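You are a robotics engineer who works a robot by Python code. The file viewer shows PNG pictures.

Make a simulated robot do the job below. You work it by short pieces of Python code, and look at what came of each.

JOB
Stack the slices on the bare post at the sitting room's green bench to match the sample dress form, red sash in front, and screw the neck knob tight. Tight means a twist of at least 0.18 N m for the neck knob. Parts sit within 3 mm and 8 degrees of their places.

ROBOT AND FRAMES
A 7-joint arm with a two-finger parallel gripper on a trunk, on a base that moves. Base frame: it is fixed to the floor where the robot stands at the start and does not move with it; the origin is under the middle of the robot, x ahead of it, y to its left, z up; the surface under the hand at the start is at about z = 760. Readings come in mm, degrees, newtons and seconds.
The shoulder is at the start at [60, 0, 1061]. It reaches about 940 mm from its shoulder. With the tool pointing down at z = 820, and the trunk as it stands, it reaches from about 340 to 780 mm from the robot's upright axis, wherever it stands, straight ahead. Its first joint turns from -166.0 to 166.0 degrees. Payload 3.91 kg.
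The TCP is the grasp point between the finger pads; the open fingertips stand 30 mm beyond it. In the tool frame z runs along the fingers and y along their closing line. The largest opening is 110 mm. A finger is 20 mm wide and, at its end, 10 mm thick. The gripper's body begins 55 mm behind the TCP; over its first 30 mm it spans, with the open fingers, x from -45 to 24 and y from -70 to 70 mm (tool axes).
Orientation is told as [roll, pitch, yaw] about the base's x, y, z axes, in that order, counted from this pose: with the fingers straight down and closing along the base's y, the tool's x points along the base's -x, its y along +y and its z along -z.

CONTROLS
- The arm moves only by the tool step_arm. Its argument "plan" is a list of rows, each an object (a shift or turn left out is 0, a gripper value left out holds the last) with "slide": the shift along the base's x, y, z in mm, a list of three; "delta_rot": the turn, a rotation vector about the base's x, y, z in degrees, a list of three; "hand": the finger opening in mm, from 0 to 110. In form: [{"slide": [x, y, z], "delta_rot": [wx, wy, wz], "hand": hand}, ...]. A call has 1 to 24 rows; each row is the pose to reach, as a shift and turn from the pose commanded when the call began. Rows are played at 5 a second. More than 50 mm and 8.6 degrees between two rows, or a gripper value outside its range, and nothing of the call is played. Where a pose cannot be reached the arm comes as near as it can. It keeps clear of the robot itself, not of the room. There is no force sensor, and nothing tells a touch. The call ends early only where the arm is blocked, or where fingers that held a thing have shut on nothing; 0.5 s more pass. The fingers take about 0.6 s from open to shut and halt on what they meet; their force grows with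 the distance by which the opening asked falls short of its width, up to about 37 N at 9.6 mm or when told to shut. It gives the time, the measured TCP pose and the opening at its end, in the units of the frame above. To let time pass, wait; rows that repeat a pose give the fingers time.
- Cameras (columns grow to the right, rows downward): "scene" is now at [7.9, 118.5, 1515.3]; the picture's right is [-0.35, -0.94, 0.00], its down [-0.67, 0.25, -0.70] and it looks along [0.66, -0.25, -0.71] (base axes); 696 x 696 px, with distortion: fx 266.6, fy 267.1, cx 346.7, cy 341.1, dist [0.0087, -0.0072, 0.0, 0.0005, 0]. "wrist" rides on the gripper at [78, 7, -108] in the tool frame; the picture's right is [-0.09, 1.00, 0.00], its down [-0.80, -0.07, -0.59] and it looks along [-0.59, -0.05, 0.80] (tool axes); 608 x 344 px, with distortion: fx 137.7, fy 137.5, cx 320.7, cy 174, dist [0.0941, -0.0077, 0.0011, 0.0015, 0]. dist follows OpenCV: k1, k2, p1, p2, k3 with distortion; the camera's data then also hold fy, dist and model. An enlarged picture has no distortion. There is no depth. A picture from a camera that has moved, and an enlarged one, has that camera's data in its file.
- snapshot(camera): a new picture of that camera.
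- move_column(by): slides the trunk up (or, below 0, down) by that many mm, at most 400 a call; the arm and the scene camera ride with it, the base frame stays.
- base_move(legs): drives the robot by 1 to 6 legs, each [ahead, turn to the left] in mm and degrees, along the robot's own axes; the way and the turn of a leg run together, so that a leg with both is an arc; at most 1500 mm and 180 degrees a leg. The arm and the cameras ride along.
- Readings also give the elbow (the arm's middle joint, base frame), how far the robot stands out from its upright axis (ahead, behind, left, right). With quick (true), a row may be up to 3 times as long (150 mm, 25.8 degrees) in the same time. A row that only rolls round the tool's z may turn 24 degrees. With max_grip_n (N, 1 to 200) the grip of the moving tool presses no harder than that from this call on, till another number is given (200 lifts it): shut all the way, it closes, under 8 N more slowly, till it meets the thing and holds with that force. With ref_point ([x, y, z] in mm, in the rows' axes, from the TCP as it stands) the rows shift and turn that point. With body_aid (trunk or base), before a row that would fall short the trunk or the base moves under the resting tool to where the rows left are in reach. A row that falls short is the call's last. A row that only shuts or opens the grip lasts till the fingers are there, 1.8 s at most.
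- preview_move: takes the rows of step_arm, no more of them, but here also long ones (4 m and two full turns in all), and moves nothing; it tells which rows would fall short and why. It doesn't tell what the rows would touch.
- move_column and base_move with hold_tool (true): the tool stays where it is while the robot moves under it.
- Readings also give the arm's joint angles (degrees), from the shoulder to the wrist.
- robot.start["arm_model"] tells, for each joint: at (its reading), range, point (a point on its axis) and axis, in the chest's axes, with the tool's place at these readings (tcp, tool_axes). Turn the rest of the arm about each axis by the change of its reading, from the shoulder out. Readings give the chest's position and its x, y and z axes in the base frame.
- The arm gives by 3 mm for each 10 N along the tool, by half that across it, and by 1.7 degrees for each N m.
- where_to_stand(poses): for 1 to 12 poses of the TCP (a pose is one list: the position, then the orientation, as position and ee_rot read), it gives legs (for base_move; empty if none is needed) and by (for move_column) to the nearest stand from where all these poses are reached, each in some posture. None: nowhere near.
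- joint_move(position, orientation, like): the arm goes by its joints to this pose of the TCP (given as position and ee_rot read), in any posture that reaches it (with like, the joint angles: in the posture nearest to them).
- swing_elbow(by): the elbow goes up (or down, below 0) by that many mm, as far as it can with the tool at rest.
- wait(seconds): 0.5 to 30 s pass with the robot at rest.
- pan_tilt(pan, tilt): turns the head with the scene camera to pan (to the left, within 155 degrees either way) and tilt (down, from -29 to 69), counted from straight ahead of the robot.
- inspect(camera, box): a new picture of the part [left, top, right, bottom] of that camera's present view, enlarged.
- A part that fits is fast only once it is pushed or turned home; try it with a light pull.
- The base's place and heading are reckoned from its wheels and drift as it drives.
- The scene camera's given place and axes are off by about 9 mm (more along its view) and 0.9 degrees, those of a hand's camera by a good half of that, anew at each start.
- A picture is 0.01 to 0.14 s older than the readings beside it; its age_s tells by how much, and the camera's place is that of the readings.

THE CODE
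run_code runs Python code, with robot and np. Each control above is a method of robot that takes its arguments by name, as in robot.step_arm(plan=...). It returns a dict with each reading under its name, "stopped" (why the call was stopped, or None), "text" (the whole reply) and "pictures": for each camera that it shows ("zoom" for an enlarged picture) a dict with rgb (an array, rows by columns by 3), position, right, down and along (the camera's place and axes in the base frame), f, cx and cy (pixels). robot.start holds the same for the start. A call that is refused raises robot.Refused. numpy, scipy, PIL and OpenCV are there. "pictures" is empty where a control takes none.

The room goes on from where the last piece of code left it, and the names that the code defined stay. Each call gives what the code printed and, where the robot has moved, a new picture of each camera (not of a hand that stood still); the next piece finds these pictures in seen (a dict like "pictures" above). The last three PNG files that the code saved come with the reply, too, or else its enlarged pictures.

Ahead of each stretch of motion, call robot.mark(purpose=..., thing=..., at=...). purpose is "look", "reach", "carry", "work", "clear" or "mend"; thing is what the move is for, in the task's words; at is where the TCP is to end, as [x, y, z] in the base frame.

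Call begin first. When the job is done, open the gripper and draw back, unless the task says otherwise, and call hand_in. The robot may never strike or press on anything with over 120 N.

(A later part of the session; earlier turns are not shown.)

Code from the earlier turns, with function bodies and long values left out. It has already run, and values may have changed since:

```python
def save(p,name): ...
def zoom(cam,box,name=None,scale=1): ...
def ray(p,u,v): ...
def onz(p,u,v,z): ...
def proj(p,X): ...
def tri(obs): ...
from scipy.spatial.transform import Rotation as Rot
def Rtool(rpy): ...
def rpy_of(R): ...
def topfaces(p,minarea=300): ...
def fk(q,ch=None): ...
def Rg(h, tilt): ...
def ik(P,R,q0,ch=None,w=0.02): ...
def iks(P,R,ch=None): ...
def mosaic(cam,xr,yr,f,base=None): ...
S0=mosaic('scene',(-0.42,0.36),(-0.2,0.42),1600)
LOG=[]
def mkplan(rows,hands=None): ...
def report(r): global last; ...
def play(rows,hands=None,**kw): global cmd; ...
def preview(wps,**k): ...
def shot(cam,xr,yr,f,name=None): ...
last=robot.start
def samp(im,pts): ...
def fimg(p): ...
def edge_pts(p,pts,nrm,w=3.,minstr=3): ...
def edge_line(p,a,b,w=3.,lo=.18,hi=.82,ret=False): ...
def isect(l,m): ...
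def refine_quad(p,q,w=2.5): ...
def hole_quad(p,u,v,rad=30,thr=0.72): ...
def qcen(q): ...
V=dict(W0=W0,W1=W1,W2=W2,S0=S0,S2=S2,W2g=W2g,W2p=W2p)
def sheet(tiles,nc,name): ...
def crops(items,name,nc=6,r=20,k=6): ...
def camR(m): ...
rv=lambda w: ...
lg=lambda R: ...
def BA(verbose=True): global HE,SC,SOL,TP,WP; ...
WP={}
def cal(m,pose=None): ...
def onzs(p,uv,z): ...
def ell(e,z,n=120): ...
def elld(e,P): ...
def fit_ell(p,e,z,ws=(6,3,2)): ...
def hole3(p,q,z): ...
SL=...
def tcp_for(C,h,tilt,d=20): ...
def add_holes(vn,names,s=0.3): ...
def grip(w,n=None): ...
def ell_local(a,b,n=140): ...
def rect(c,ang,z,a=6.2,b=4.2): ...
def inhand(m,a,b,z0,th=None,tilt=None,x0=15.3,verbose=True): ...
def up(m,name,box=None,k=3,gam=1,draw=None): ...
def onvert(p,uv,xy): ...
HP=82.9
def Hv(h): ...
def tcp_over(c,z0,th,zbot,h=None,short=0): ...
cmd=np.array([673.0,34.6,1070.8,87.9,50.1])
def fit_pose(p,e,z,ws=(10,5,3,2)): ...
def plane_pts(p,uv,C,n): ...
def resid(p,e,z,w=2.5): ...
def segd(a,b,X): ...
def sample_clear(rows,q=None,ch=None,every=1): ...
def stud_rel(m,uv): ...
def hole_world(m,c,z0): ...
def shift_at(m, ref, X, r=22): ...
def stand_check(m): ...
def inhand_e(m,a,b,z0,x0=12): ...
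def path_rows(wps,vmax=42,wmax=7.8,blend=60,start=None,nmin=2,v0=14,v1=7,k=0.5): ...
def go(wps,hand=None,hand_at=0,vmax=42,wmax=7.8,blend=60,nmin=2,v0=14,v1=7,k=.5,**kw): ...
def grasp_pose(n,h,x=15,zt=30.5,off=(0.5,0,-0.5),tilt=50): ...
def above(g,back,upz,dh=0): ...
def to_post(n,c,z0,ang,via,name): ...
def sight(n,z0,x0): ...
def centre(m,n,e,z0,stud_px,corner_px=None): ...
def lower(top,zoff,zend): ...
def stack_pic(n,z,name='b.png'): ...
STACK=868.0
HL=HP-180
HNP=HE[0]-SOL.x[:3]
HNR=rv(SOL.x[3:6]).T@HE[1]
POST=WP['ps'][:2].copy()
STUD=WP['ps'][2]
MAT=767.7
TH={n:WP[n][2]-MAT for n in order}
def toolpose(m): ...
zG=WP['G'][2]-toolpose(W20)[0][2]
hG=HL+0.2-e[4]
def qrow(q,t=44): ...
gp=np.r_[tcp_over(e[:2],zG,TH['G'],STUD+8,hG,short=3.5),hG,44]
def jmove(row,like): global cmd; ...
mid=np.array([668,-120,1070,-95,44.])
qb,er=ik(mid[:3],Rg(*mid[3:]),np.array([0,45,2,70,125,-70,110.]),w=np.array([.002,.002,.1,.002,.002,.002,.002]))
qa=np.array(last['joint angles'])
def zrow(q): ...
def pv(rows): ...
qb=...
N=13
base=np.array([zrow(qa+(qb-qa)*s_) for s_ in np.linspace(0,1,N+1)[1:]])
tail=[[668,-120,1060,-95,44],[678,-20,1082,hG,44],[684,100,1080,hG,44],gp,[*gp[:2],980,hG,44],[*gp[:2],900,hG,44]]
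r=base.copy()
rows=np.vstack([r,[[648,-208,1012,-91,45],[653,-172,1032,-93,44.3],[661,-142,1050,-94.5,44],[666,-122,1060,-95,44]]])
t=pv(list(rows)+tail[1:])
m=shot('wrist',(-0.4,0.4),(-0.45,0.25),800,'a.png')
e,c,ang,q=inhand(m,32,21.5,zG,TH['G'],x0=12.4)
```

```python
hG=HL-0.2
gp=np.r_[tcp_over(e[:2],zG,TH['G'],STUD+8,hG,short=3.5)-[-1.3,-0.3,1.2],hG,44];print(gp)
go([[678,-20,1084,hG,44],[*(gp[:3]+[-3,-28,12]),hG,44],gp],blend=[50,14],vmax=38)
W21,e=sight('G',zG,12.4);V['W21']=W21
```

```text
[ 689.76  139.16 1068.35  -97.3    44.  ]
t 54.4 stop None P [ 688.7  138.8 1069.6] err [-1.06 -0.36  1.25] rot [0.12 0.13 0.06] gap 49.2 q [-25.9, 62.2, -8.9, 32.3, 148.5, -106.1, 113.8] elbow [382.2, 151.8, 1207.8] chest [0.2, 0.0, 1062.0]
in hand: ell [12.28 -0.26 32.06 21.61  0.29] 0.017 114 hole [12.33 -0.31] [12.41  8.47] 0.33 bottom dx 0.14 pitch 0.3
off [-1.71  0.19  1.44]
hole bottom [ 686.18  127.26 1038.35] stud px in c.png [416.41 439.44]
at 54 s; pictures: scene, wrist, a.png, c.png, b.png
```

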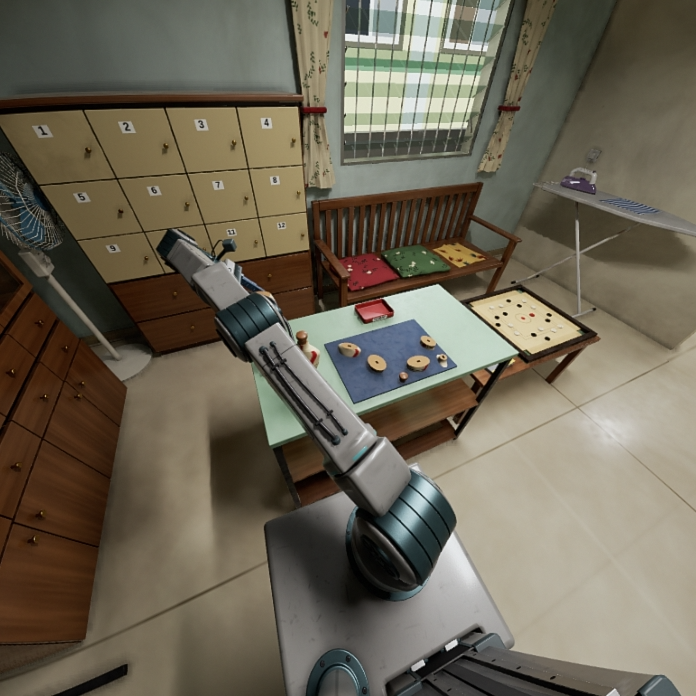

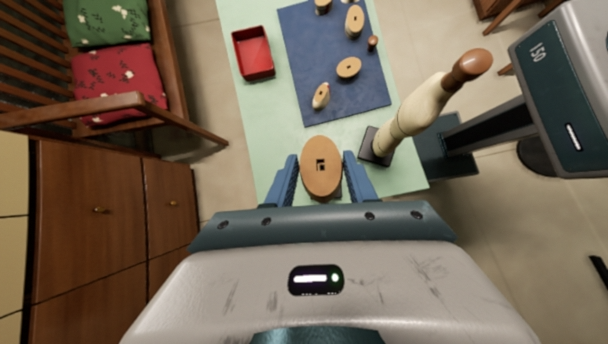

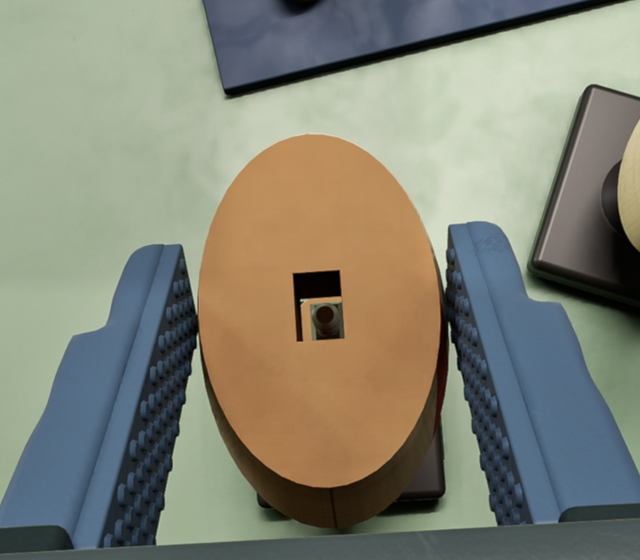

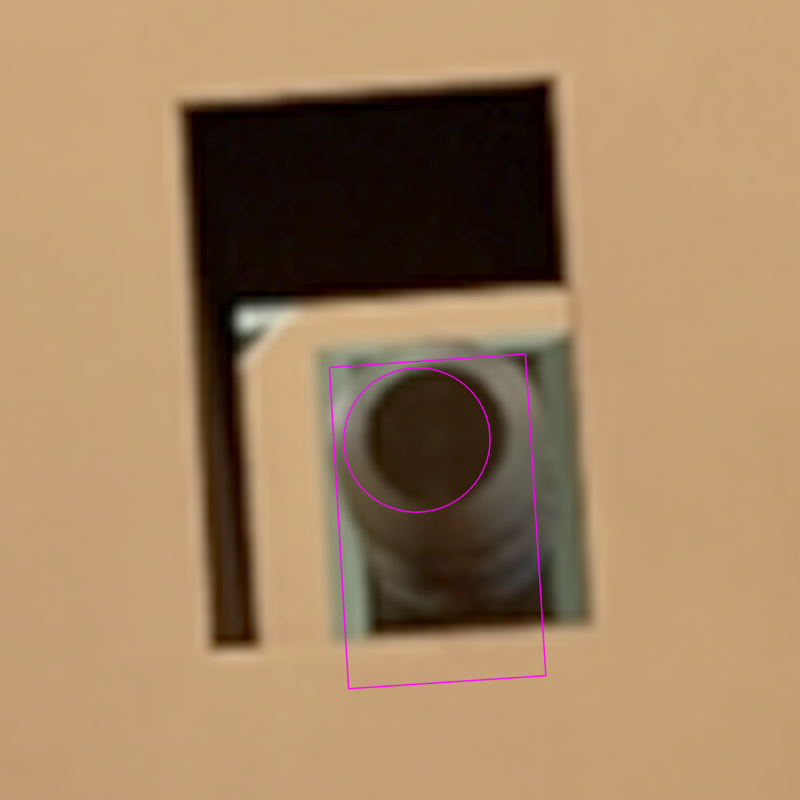

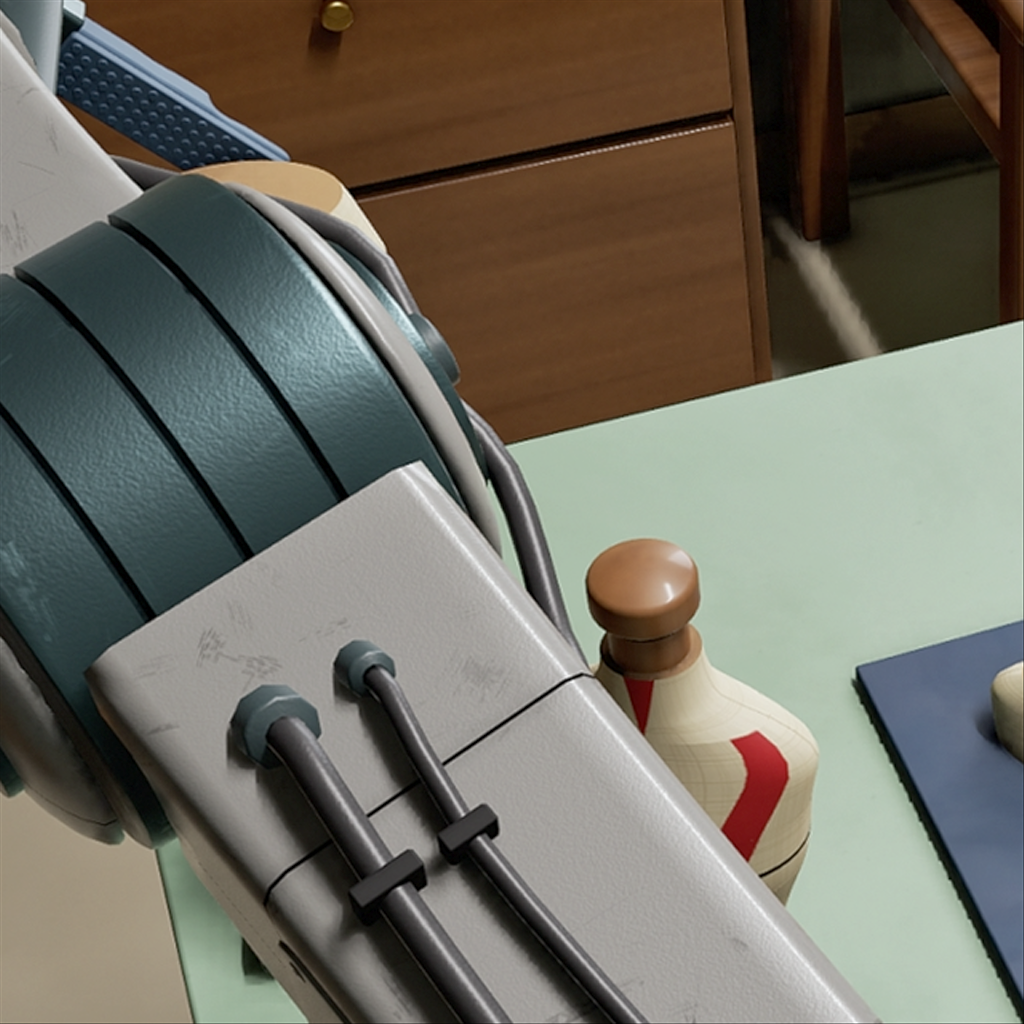

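```python
top,zoff=centre(W21,'G',e,zG,(436,438),(233,304))
h,t=cmd[3:]
play(np.array([[*(cmd[:3]*.35+top*.65),h,t],[*(top-[0,0,1.5]),h,t]]+[[*top[:2],z,h,t] for z in np.linspace(top[2]-6,1003+zoff,7)]))
m=shot('wrist',(-0.4,0.4),(-0.45,0.25),800,'a.png');e2=inhand_e(m,32,21.5,zG,12.3);o=toolpose(m)[0]-cmd[:3];print(o)
assert abs(e2[0]-e[0])<.5 and abs(e2[2]-e[2])<.3 and o[2]<3
lower2=path_rows([[*top[:2],STACK+TH['G']-zG-1.0,h,t]],vmax=16,v0=7,v1=3,k=.45);play(lower2)
m=shot('wrist',(-0.5,0.5),(-0.6,0.25),800,'c.png');inhand_e(m,32,21.5,zG,12.3);print(toolpose(m)[0]-cmd[:3])
```

```text
top [12.28 -0.26] bottom [12.61  0.32]
ds [-0.53  0.06] move [-0.92 -3.82  0.  ]
t 56.7 stop None P [ 689.   135.9 1034.4] err [0.16 0.55 1.41] rot [-0.06  0.3  -0.08] gap 49.2 q [-25.8, 62.0, -8.1, 38.4, 148.5, -101.4, 117.4] elbow [380.0, 149.0, 1205.1] chest [0.0, -0.2, 1062.0]
in hand: ell [12.28 -0.26 32.06 21.61  0.29] 0.018 114
[-0.89  0.14  1.94]
t 59.1 stop None P [688.6 136.3 899.1] err [-0.24  0.95  0.68] rot [-0.16  0.31  0.02] gap 49.2 q [-23.0, 69.8, 0.6, 44.5, 142.6, -91.8, 128.2] elbow [400.1, 144.5, 1159.3] chest [0.7, 0.2, 1059.8]
in hand: ell [12.33 -0.28 32.08 21.6   0.36] 0.018 100
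[-0.21  0.35  0.1 ]
at 59 s; pictures: scene, wrist, a.png, c.png
```

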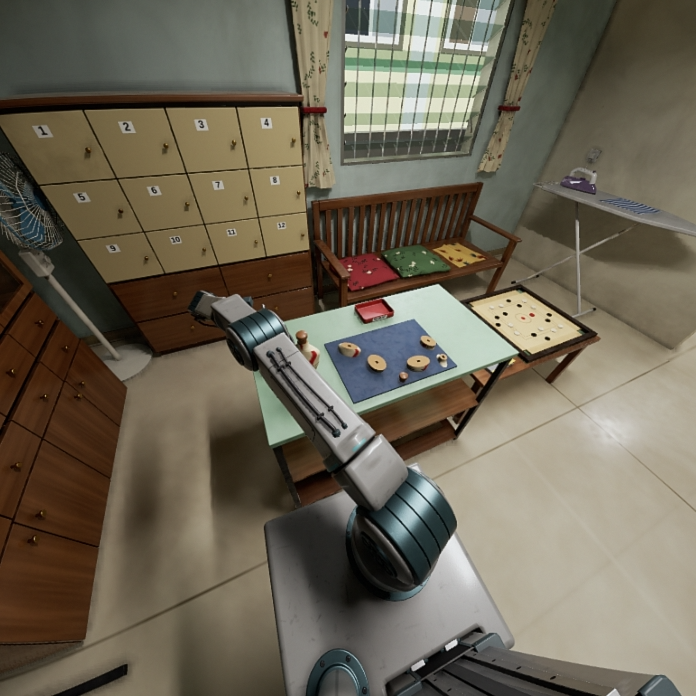

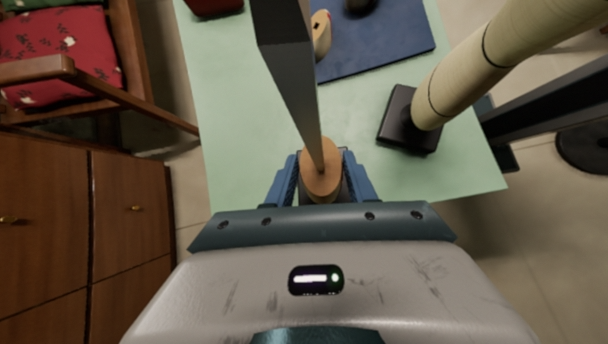

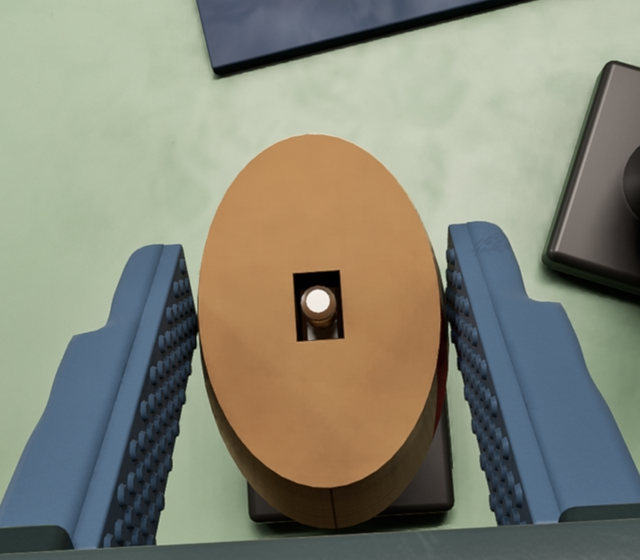

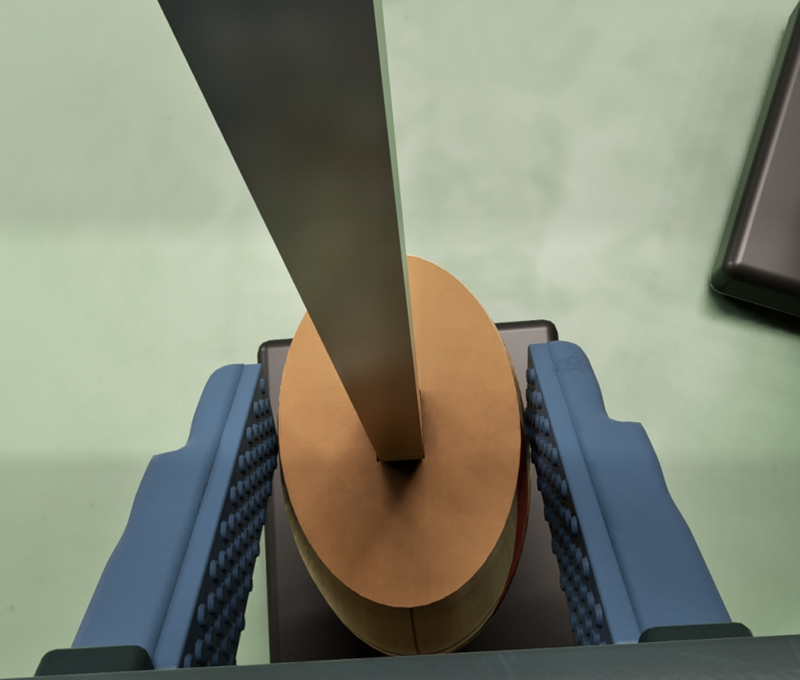

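```python
robot.mark(purpose='clear',thing='upper-hip slice',at=[687,120,1080])
grip(66)
m2=shot('wrist',(-0.5,0.5),(-0.6,0.25),800);inhand_e(m2,32,21.5,zG,12.3);print(toolpose(m2)[0]-cmd[:3])
STACK+=TH['G']
gF=grasp_pose('F',22.3,x=12,zt=32,off=(0.3,0.3,0.2),tilt=50);print(gF)
w1=[[*cmd[:2],1078,h,t],[686,112,1082,h,t]]
print(pv(path_rows(w1,blend=10)))
go(w1,blend=10,v1=14,vmax=36)
qm=sample_clear([[678,-20,1080,h,44],[660,-150,1045,-94,44],[655,-240,1000,-87,46]])
qf,_=ik(above(gF,0,110,-14)[:3],Rg(gF[3]-14,50),np.array([45,58,-10,80,80,45,70.]),w=np.array([.002,.002,.1,.002,.002,.002,.002]));print(qm,qf)
N=14
base=np.array([zrow(qm+(qf-qm)*s_) for s_ in np.linspace(0,1,N+1)]);print(base.round(1))
cand={}
for dt in (-6,-3,0,3,6,9):
    r=base.copy();r[:,4]+=dt*np.sin(np.pi*np.arange(0,N+1)/N)
    rows=path_rows([[678,-20,1080,h,44],[660,-150,1045,-94,44]]+list(r)+[above(gF,6,50),gF],blend=40);cand[dt]=rows
    print(dt,len(rows),pv(rows[5:]))
```

```text
t 59.6 stop None P [687.8 137.2 897.6] err [-1.04  1.85 -0.82] rot [-0.17  0.24  0.19] gap 66.2 q [-23.0, 70.1, 0.6, 44.2, 142.7, -91.9, 128.2] elbow [398.6, 143.5, 1154.2] chest [0.9, 0.2, 1059.7]
in hand: ell [14.05 -0.22 32.35 21.78  0.21] 0.019 100
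[-0.44  0.94 -1.59]
[ 571.34 -454.14  799.5    22.3    50.  ]
every row is in reach
t 61.5 stop None P [ 686.7  114.4 1083. ] err [0.7 2.4 1. ] rot [-0.05  0.37  0.05] gap 66.2 q [-21.1, 57.7, 1.7, 38.6, 139.7, -105.4, 116.0] elbow [378.3, 124.7, 1230.4] chest [1.2, 0.6, 1059.7]
[ 678.  -20. 1080.  -97.   44.] 0.0 [-11.  46.   0.  61. 138. -90. 115.] [278. 229. 163.]
[ 660 -150 1045  -94   44] 0.0 [ -0.  42.  -1.  76. 134. -72. 111.] [305. 204. 197.]
[ 655 -240 1000  -87   46] 0.0 [  6.  43.  -4.  82. 127. -57. 109.] [305. 195. 208.]
[  6.5   42.81  -3.99  82.43 127.07 -56.97 109.02] [ 46.99  52.58 -10.    83.42  81.06  49.83  60.  ]
[[ 654.7 -239.7 1001.5  -87.    46. ]
 [ 667.9 -271.   995.1  -79.8   46.4]
 [ 678.6 -300.2  989.3  -72.9   47. ]
 [ 686.7 -327.1  983.6  -66.2   47.7]
 [ 691.9 -351.6  977.9  -59.6   48.3]
 [ 694.2 -373.5  971.9  -53.2   48.9]
 [ 693.5 -392.7  965.5  -46.9   49.2]
 [ 689.6 -409.3  958.7  -40.5   49.4]
 [ 682.4 -423.2  951.4  -34.1   49.5]
 [ 672.  -434.4  943.8  -27.5   49.3]
 [ 658.2 -443.   936.1  -20.7   49.2]
 [ 641.2 -449.1  928.4  -13.7   49. ]
 [ 620.9 -452.9  921.2   -6.5   49. ]
 [ 597.6 -454.5  914.8    0.8   49.3]
 [ 571.3 -454.1  909.5    8.3   50. ]]
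-6 27 every row is in reach
-3 27 every row is in reach
0 27 every row is in reach
3 27 every row is in reach
6 27 every row is in reach
9 27 every row is in reach
at 61 s; pictures: scene, wrist, 344_zoom.png, 345_zoom.png, 346_zoom.png
```

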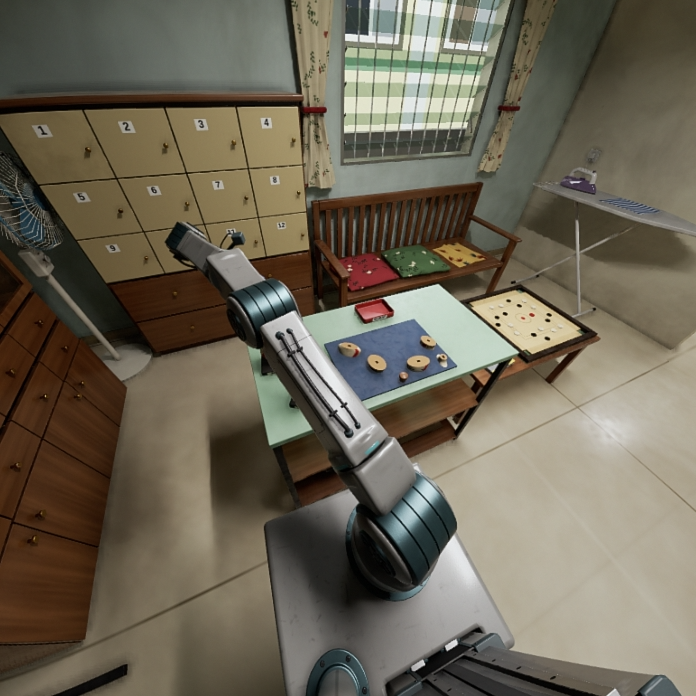

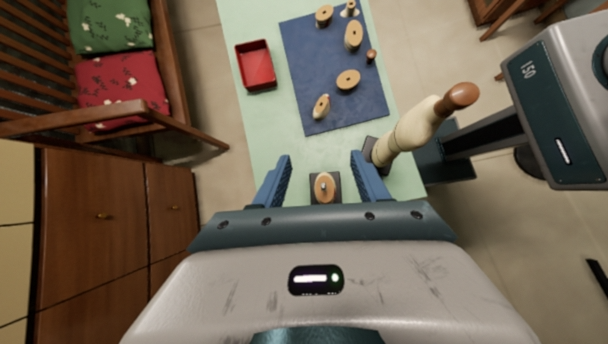

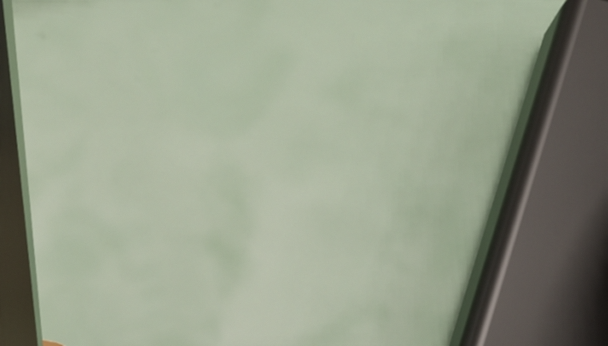

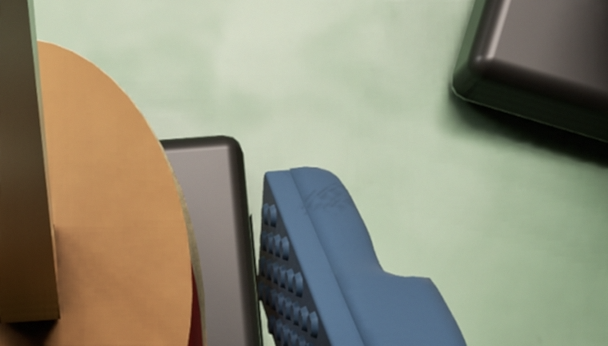

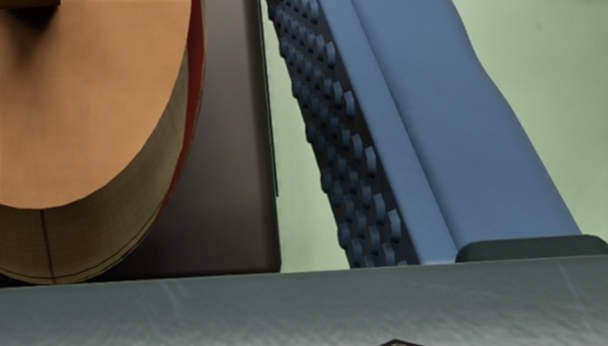

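```python
robot.mark(purpose='reach',thing='waist slice',at=gF[:3].round(0).tolist())
rows=path_rows([[678,-20,1080,h,44],[660,-150,1045,-94,44]]+list(base)+[above(gF,4,42)],blend=40,vmax=45,v0=20,v1=16);print(len(rows),pv(rows))
play(rows)
def approach(n,x,zt,name='a.png'):
    m=shot('wrist',(-1.4,1.2),(-0.7,0.3),560,name);off=toolpose(m)[0]-cmd[:3];p=cal(m)
    e,md,k=fit_ell(p,[*WP[n][:2],*SL[n][1:],cmd[3]],WP[n][2],ws=(10,5,3,2))
    yaw=lg(toolpose(m)[1]@Rg(*cmd[3:]).T)[2]
    print('off',off,'ell',e,md,k,'vs',e[:2]-WP[n][:2],'yaw err',yaw);assert np.abs(e[:2]-WP[n][:2]).max()<3 and k>70
    return m,np.r_[np.r_[e[:2],MAT+zt]-Hv(e[4])*x-off,e[4]-yaw,cmd[4]]
W22,g=approach('F',12,32)
S22=stack_pic('G',STACK)
go([g],v0=14,v1=5,vmax=20)
grip(0)
W23=shot('wrist',(-0.4,0.4),(-0.45,0.25),800,'c.png')
zF=WP['F'][2]-toolpose(W23)[0][2];print(zF)
e,c,ang,q=inhand(W23,31.9,22.1,zF,TH['F'],x0=12)
```

```text
24 every row is in reach
t 66.7 stop None P [ 565.9 -455.7  842. ] err [-1.73 -0.04  0.5 ] rot [-0.29  0.2   0.17] gap 66.2 q [52.2, 63.5, -4.7, 72.0, 69.9, 57.1, 55.6] elbow [279.0, -286.7, 1198.1] chest [-0.7, -0.5, 1060.0]
off [-2.35 -0.25 -0.42] ell [ 581.52 -449.23   31.96   22.22   22.24] 0.02219018796490756 116 vs [-1.22  0.06] yaw err 0.23116861630014798
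[('stud', (array([-0.81, -0.08], dtype=float32), 0.995)), ('label', (array([-0.68, -0.28], dtype=float32), 0.988)), ('corner', (array([-0.47, -0.01], dtype=float32), 1.0)), ('sample', (array([-0.9 ,  0.31], dtype=float32), 0.998))]
top face (array([687.  , 123.71,  31.88,  21.48,  83.15]), np.float64(0.037689070515853816), 109)
t 68.1 stop None P [ 572.  -453.7  800.5] err [-0.77 -0.18  0.38] rot [-0.36 -0.15 -0.07] gap 66.2 q [52.6, 68.3, -3.3, 69.8, 71.7, 54.9, 52.9] elbow [282.7, -295.7, 1165.6] chest [-0.8, -0.5, 1060.0]
t 69.2 stop None P [ 572.1 -454.   800.5] err [-0.67 -0.48  0.38] rot [-0.3  -0.12  0.01] gap 42.5 q [52.6, 68.4, -3.4, 69.7, 71.6, 54.9, 53.0] elbow [282.7, -295.7, 1165.6] chest [-0.7, -0.5, 1060.0]
-7.119603613238155
in hand: ell [11.12 -0.01 31.73 22.05  0.34] 0.022 110 hole [11.14 -0.03] [12.31  8.34] 0.23 bottom dx -0.01 pitch -0.0
at 69 s; pictures: scene, wrist, a.png, b.png, c.png
```

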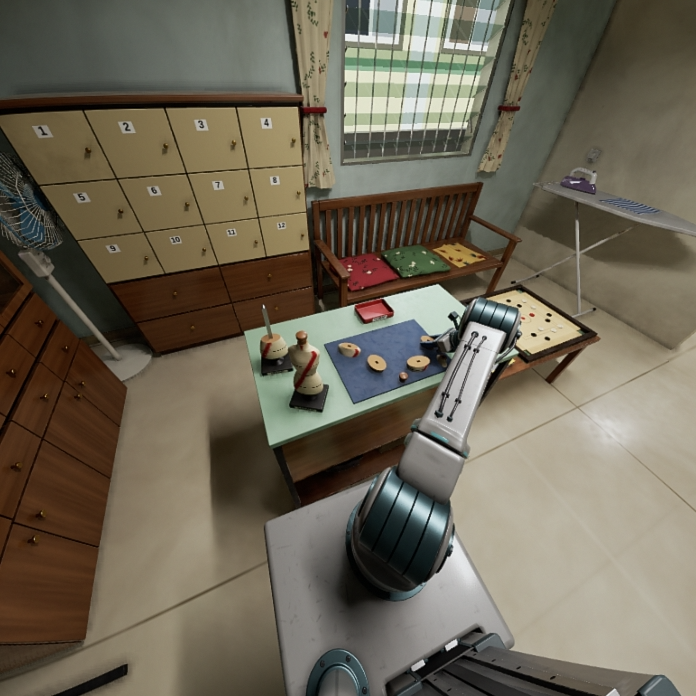

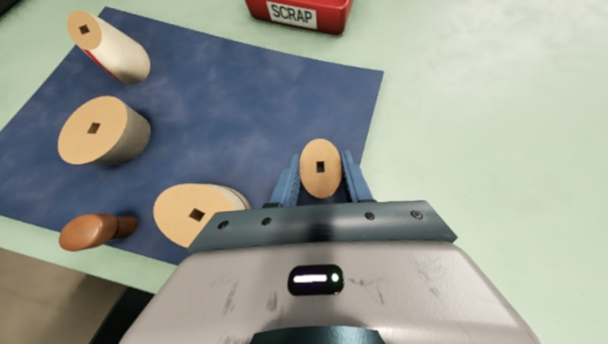

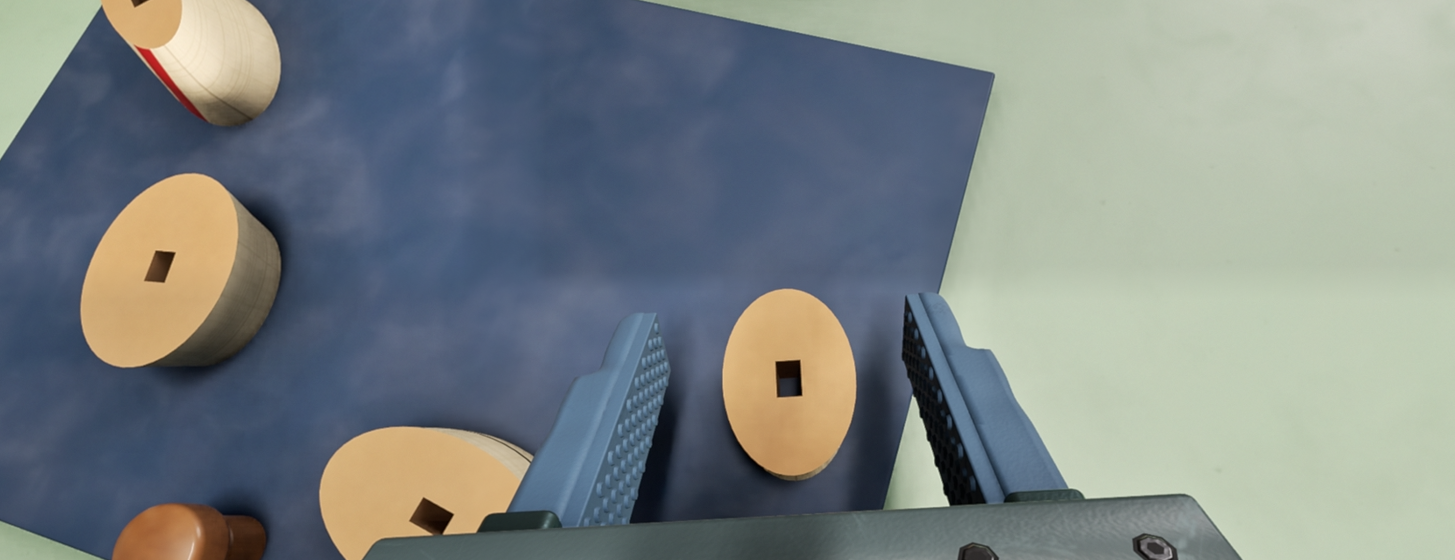

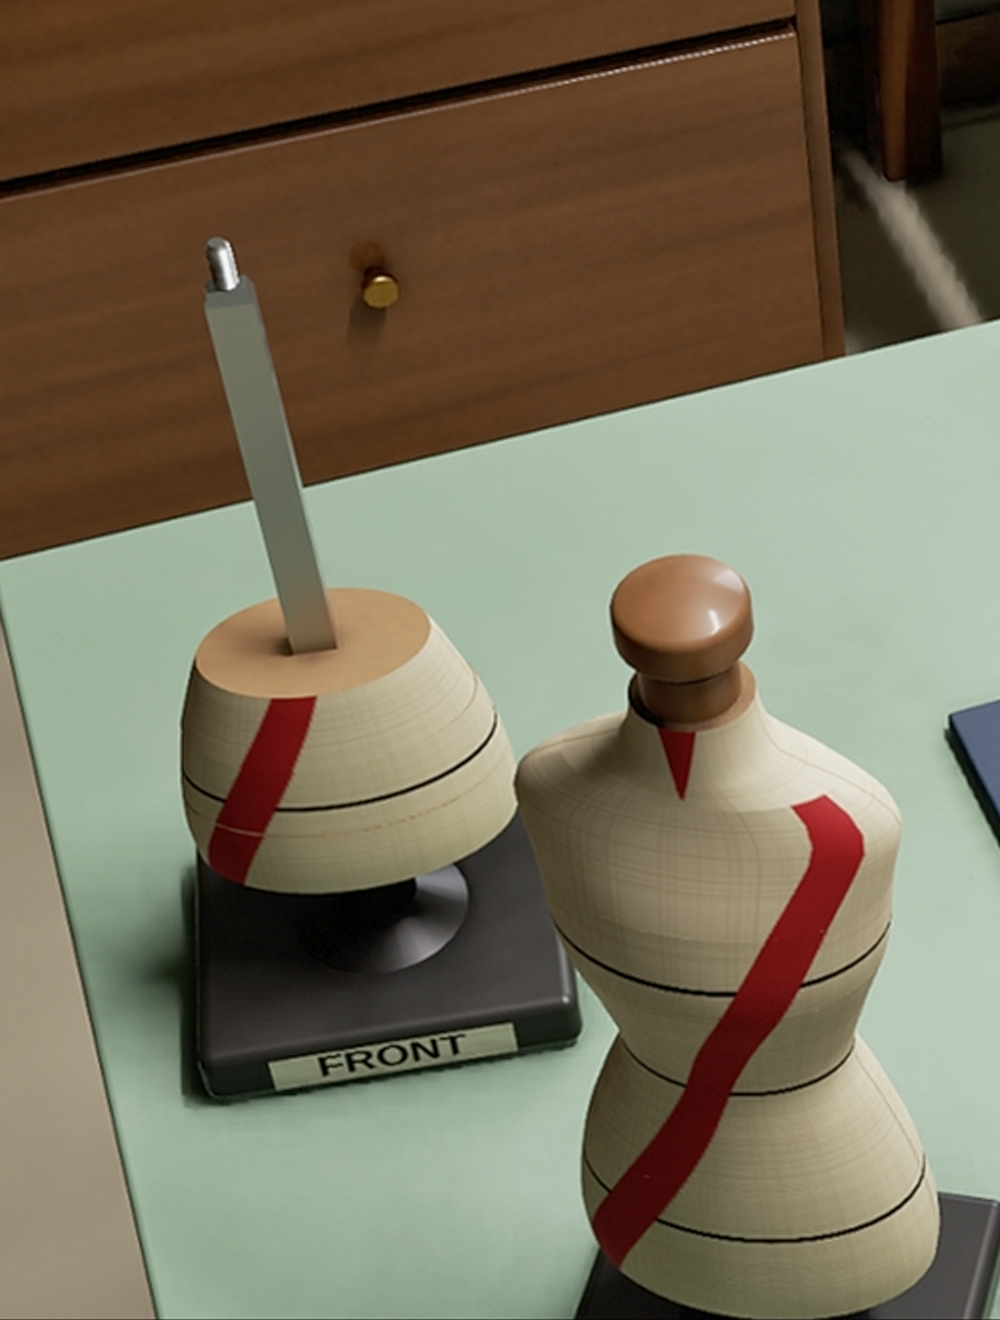

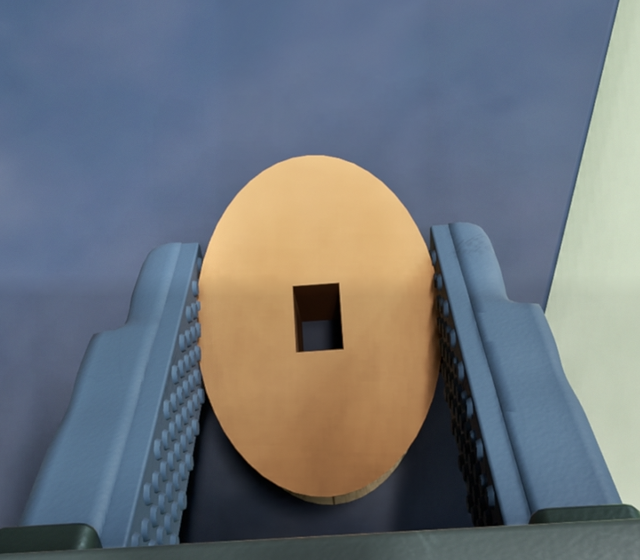

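```python
CH0=np.array([0.97,0.9,1061.15])
def toolpose(m):
    k=tuple(m['P'])
    if k in TP: return TP[k]
    ch=CH0 if abs(m['chest'][2]-CH0[2])<4 else np.r_[CH0[:2],m['chest'][2]]
    q=[l[3] for l in LOG if tuple(l[1])==k][-1];pf,Rf,_=fk(q,ch)
    Ps=[m['P']+[-.17,-.1,.1],pf+np.array([-.82,-.5,-.65])];Rs=[m['R'],Rf];w=[1,4]
    if m.get('cam')=='wrist': Rs.append(camR(m)@HNR.T)
    R=Rot.from_matrix(Rs).mean().as_matrix()
    if m.get('cam')=='wrist': Ps.append(m['position']-R@HNP+np.array([.9,.45,.3]));w.append(1)
    return np.average(Ps,0,w),R
def cal(m,pose=None):
    if m['cam']=='wrist':
        P,R=toolpose(m) if pose is None else pose;cp,cR=P+R@HE[0],R@HE[1]
    else:
        dz=m['position'][2]-S0['position'][2];cp,cR=SC[0]+[0,0,dz if abs(dz)>4 else 0],SC[1]
    fimg(m);o=dict(m);o.update(position=cp,right=cR[:,0],down=cR[:,1],along=cR[:,2]);return o
print(fit_ell(cal(S22),[*POST,*SL['G'][1:],HP],STACK,ws=(4,3,2)),STACK)
print(fit_ell(cal(W22),[*WP['F'][:2],*SL['F'][1:],22],WP['F'][2]),WP['F'])
zF=WP['F'][2]-toolpose(W23)[0][2];print(zF)
e,c,ang,q=inhand(W23,31.9,22.1,zF,TH['F'],x0=12)
OFFP=np.array([0.0,0.7,0.7])
to_post('F',e[:2],zF,e[4],[[655,-120,940,62,50]],'waist slice')
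W24,e=sight('F',zF,11.5)
```

```text
(array([686.89, 123.71,  31.88,  21.47,  83.15]), np.float64(0.034556764856572525), 109) 891.6878307071388
(array([ 582.81, -448.19,   32.1 ,   22.32,   22.23]), np.float64(0.022577139947854867), 116) [ 582.74 -449.29  791.39]
-7.88627027990492
in hand: ell [11.34  0.02 31.91 22.17  0.35] 0.022 110 hole [11.36  0.  ] [12.38  8.39] 0.2 bottom dx -0.01 pitch -0.0
t 73.9 stop None P [ 686.   107.5 1066.8] err [ 1.83  1.   -1.21] rot [ 0.08 -0.2   0.07] gap 42.5 q [9.3, 41.2, 7.8, 76.0, 49.3, 68.4, 72.1] elbow [333.8, -40.3, 1322.1] chest [-0.7, -0.4, 1060.2]
in hand: ell [11.4  -0.   31.86 22.13  0.42] 0.028 110 hole [11.35 -0.02] [12.49  8.43] 0.03 bottom dx -0.19 pitch -0.5
off [ 1.24  1.28 -1.7 ]
hole bottom [ 686.93  119.12 1034.74] stud px in c.png [385.8  611.59]
at 74 s; pictures: scene, wrist, a.png, c.png, b.png
```

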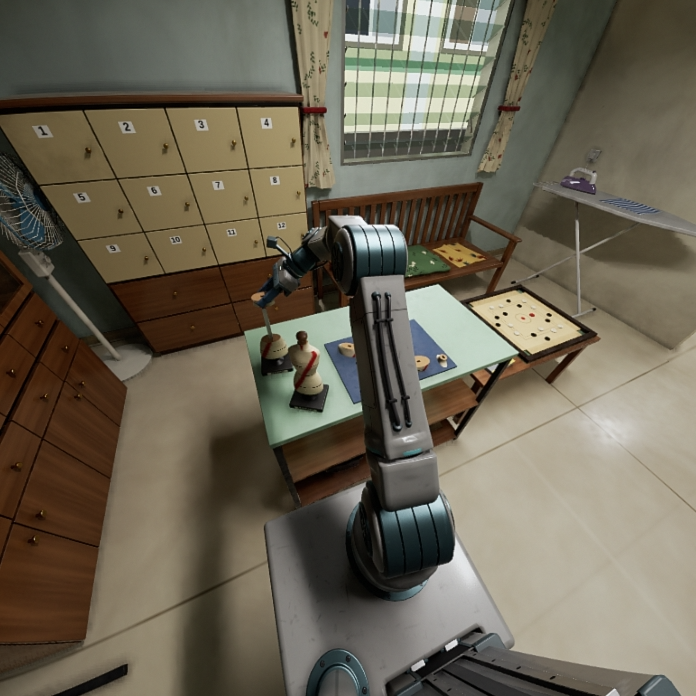

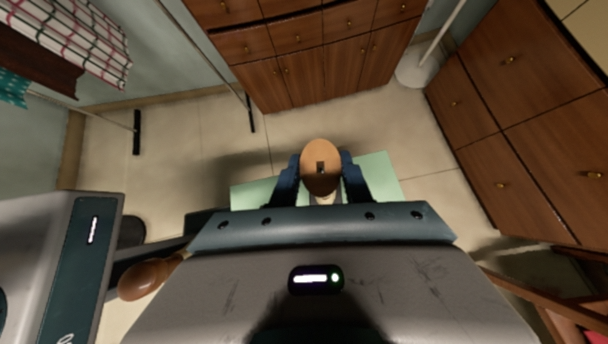

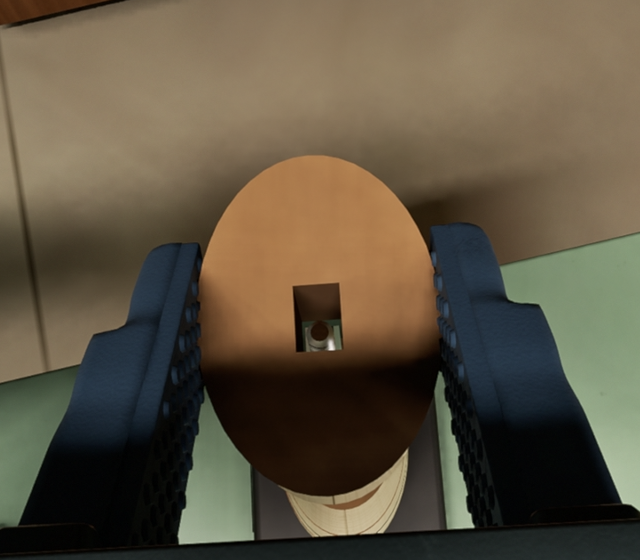

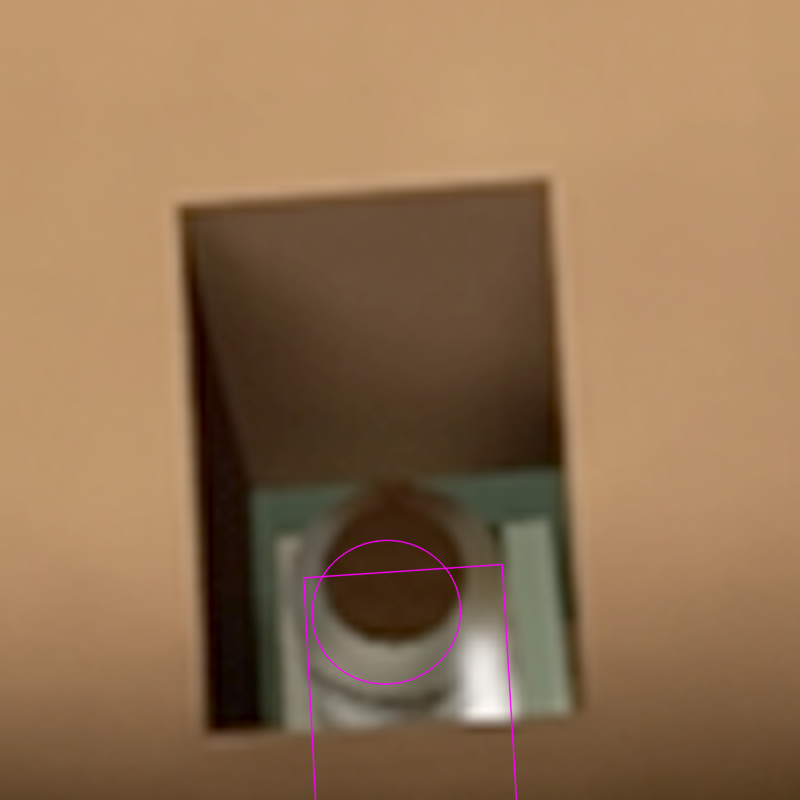

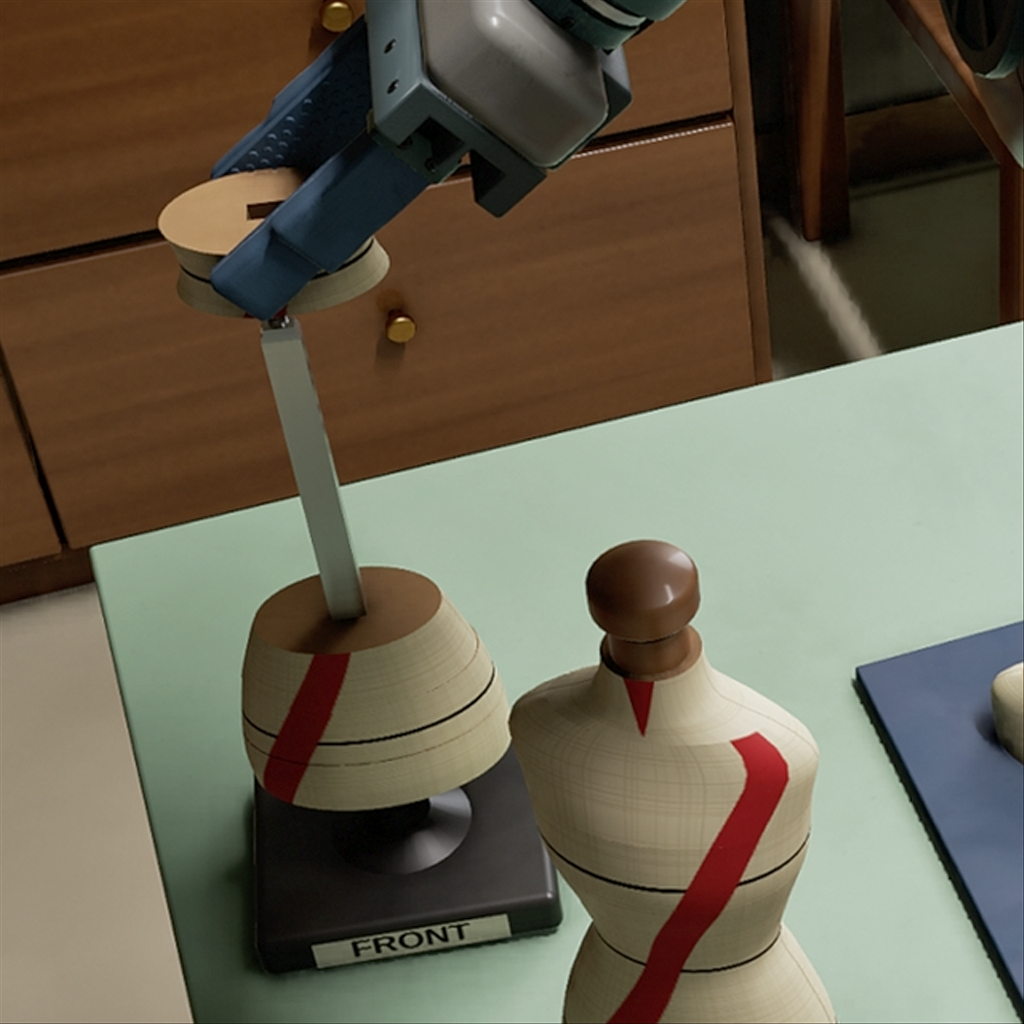

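```python
STACK=892.2
top,zoff=centre(W24,'F',e,zF,(393,570),(250,488))
lower(top,zoff,STACK+zoff-0.5)
m=shot('wrist',(-0.4,0.4),(-0.45,0.25),800,'a.png');inhand_e(m,*SL['F'][1:],zF,11.4);print(toolpose(m)[0]-cmd[:3])
robot.mark(purpose='clear',thing='waist slice',at=above(cmd,75,15)[:3].round(0).tolist())
grip(74)
STACK+=TH['F'];S25=stack_pic('F',STACK)
```

```text
top [11.4 -0. ] bottom [11.43  0.27]
ds [0.4 1.1] move [-0.2   5.05  0.  ]
16 rows
t 77.2 stop None P [685.1 112.5 925.1] err [1.14 0.95 0.14] rot [ 0.06 -0.33 -0.09] gap 42.5 q [10.2, 52.3, 9.7, 80.8, 52.7, 57.8, 59.0] elbow [378.7, -50.1, 1262.3] chest [-0.4, -0.4, 1060.2]
in hand: ell [11.39  0.01 31.85 22.13  0.39] 0.027 94
[ 0.47  0.78 -0.51]
t 77.8 stop None P [684.3 113.  925.5] err [0.34 1.45 0.54] rot [ 0.06 -0.33 -0.09] gap 74.4 q [10.2, 52.2, 9.8, 81.0, 52.8, 57.7, 59.0] elbow [378.4, -48.9, 1263.8] chest [-0.7, -0.4, 1060.2]
[('stud', (array([0.06, 0.15], dtype=float32), 0.997)), ('label', (array([0.16, 0.18], dtype=float32), 0.455)), ('corner', (array([0.13, 0.06], dtype=float32), 0.999)), ('sample', None)]
top face (array([686.06, 123.42,  31.74,  22.11,  83.15]), np.float64(0.02614471184144413), 79)
at 78 s; pictures: scene, wrist, a.png, b.png
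```

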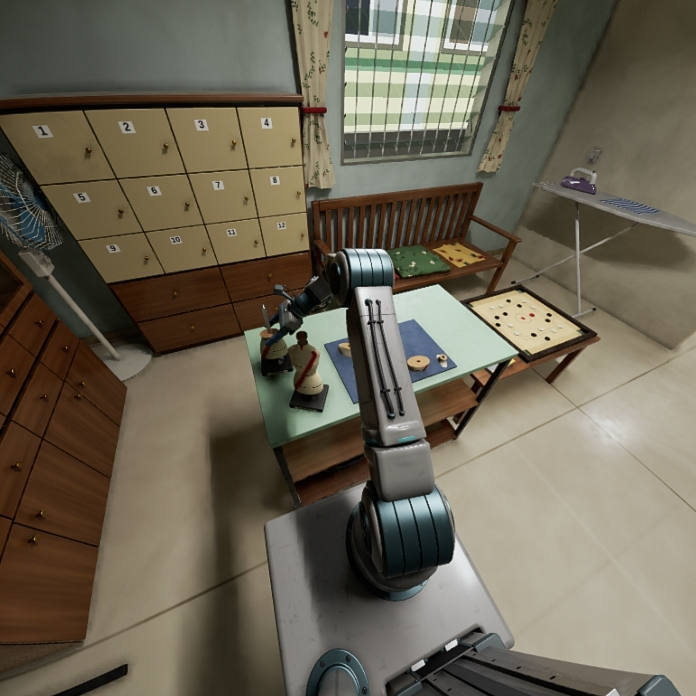

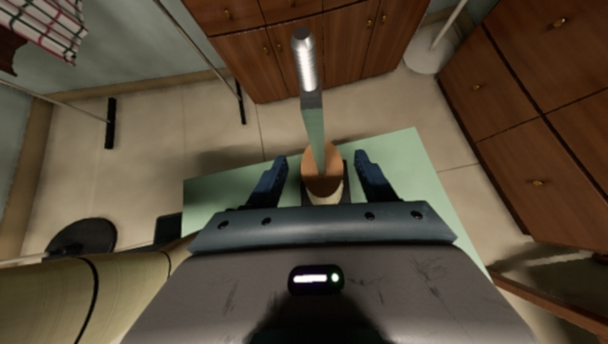

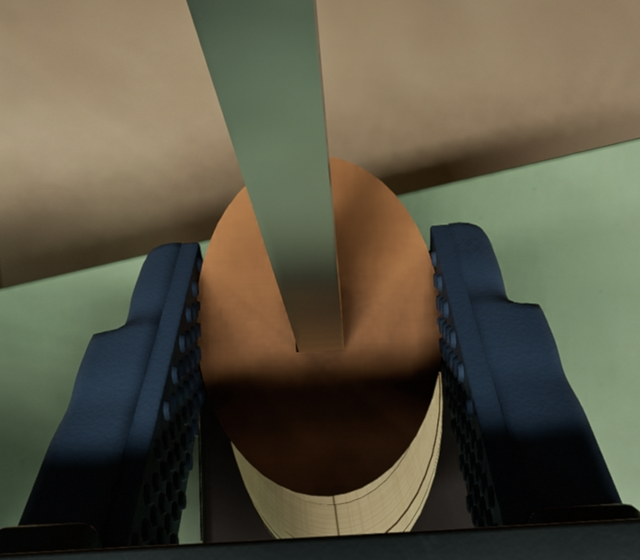

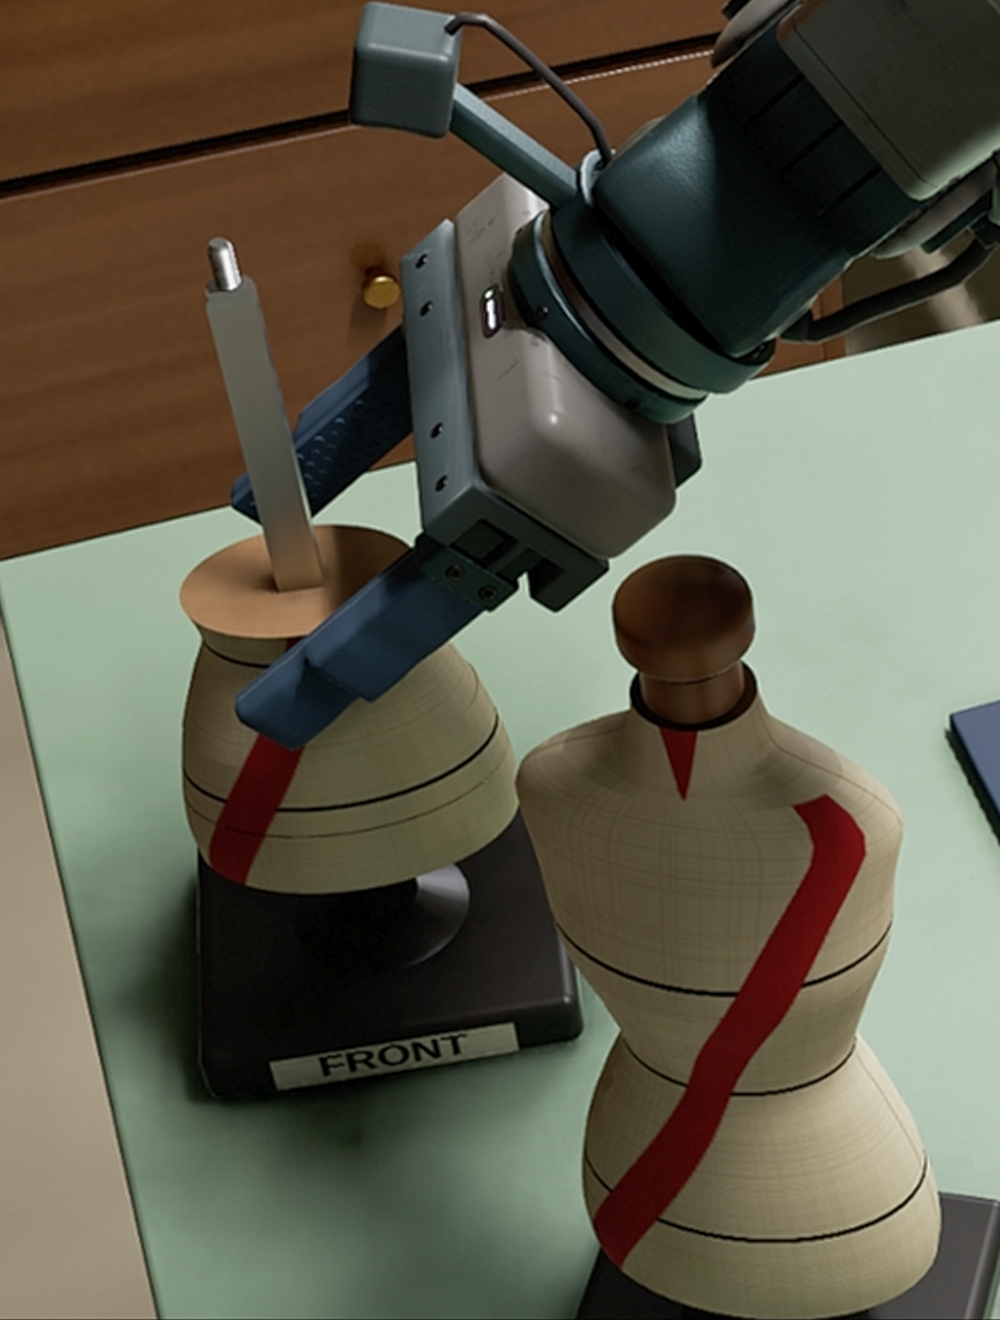

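```python
gC=grasp_pose('C',13.3,x=9,zt=35,off=(-0.5,0.3,0),tilt=38);print(gC)
wps=[[655,-70,925,64,46],above(gC,0,75,10),above(gC,2,40)]
print(pv(path_rows([above(cmd,75,12)]+wps+[gC])))
go([above(cmd,75,12)],v1=18)
robot.mark(purpose='reach',thing='rib slice',at=gC[:3].round(0).tolist())
go(wps,blend=[60,35],v1=14)
W26,g=approach('C',9,35)
S26=stack_pic('F',STACK)
go([g],v0=14,v1=5,vmax=20)
grip(0)
W27=shot('wrist',(-0.4,0.4),(-0.45,0.25),800,'c.png')
zC=WP['C'][2]-toolpose(W27)[0][2];print(zC)
e,c,ang,q=inhand(W27,38.9,28.55,zC,TH['C'],x0=9)
```

```text
[ 540.   -214.95  802.7    13.3    38.  ]
every row is in reach
t 79.0 stop None P [675.9  39.5 936.9] err [ 1.33  2.36 -0.06] rot [ 0.06 -0.33 -0.09] gap 74.4 q [16.1, 51.3, 8.0, 80.3, 50.4, 63.9, 56.7] elbow [369.3, -85.0, 1269.1] chest [-0.7, -0.3, 1060.2]
t 81.6 stop None P [ 541.  -214.9  842.5] err [ 2.94  0.51 -0.2 ] rot [-0.02  0.1  -0.1 ] gap 74.4 q [36.2, 41.3, 2.3, 119.0, 105.4, 26.7, 31.1] elbow [285.6, -164.1, 1323.0] chest [-0.7, -0.4, 1059.8]
off [2.46 0.54 0.19] ell [ 548.29 -212.46   39.16   28.71   13.17] 0.021512384661816923 120 vs [0.03 0.11] yaw err -0.04657696187413333
[('stud', (array([-0.59, -0.33], dtype=float32), 0.995)), ('label', (array([-0.51, -0.34], dtype=float32), 0.97)), ('corner', (array([-0.35, -0.2 ], dtype=float32), 1.0)), ('sample', (array([-0.58,  0.04], dtype=float32), 0.999))]
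top face (array([686.36, 123.6 ,  31.81,  22.16,  83.1 ]), np.float64(0.03348477024555796), 107)
t 82.8 stop None P [ 538.3 -213.7  802.1] err [ 1.23  1.35 -0.41] rot [-0.   -0.    0.18] gap 74.4 q [34.7, 46.9, 0.5, 118.1, 113.4, 29.4, 22.4] elbow [309.1, -173.7, 1291.4] chest [-0.6, -0.5, 1059.8]
t 83.7 stop None P [ 538.2 -213.5  802.4] err [ 1.13  1.55 -0.11] rot [-0.08 -0.02  0.12] gap 54.5 q [34.7, 46.9, 0.4, 118.1, 113.4, 29.4, 22.4] elbow [308.6, -173.2, 1293.9] chest [-0.8, -0.4, 1059.8]
-11.201165892729364
in hand: ell [ 9.9   0.11 39.14 28.64 -0.16] 0.02 108 hole [9.89 0.05] [12.42  8.43] -0.21 bottom dx 0.83 pitch 2.0
at 84 s; pictures: scene, wrist, a.png, b.png, c.png
```

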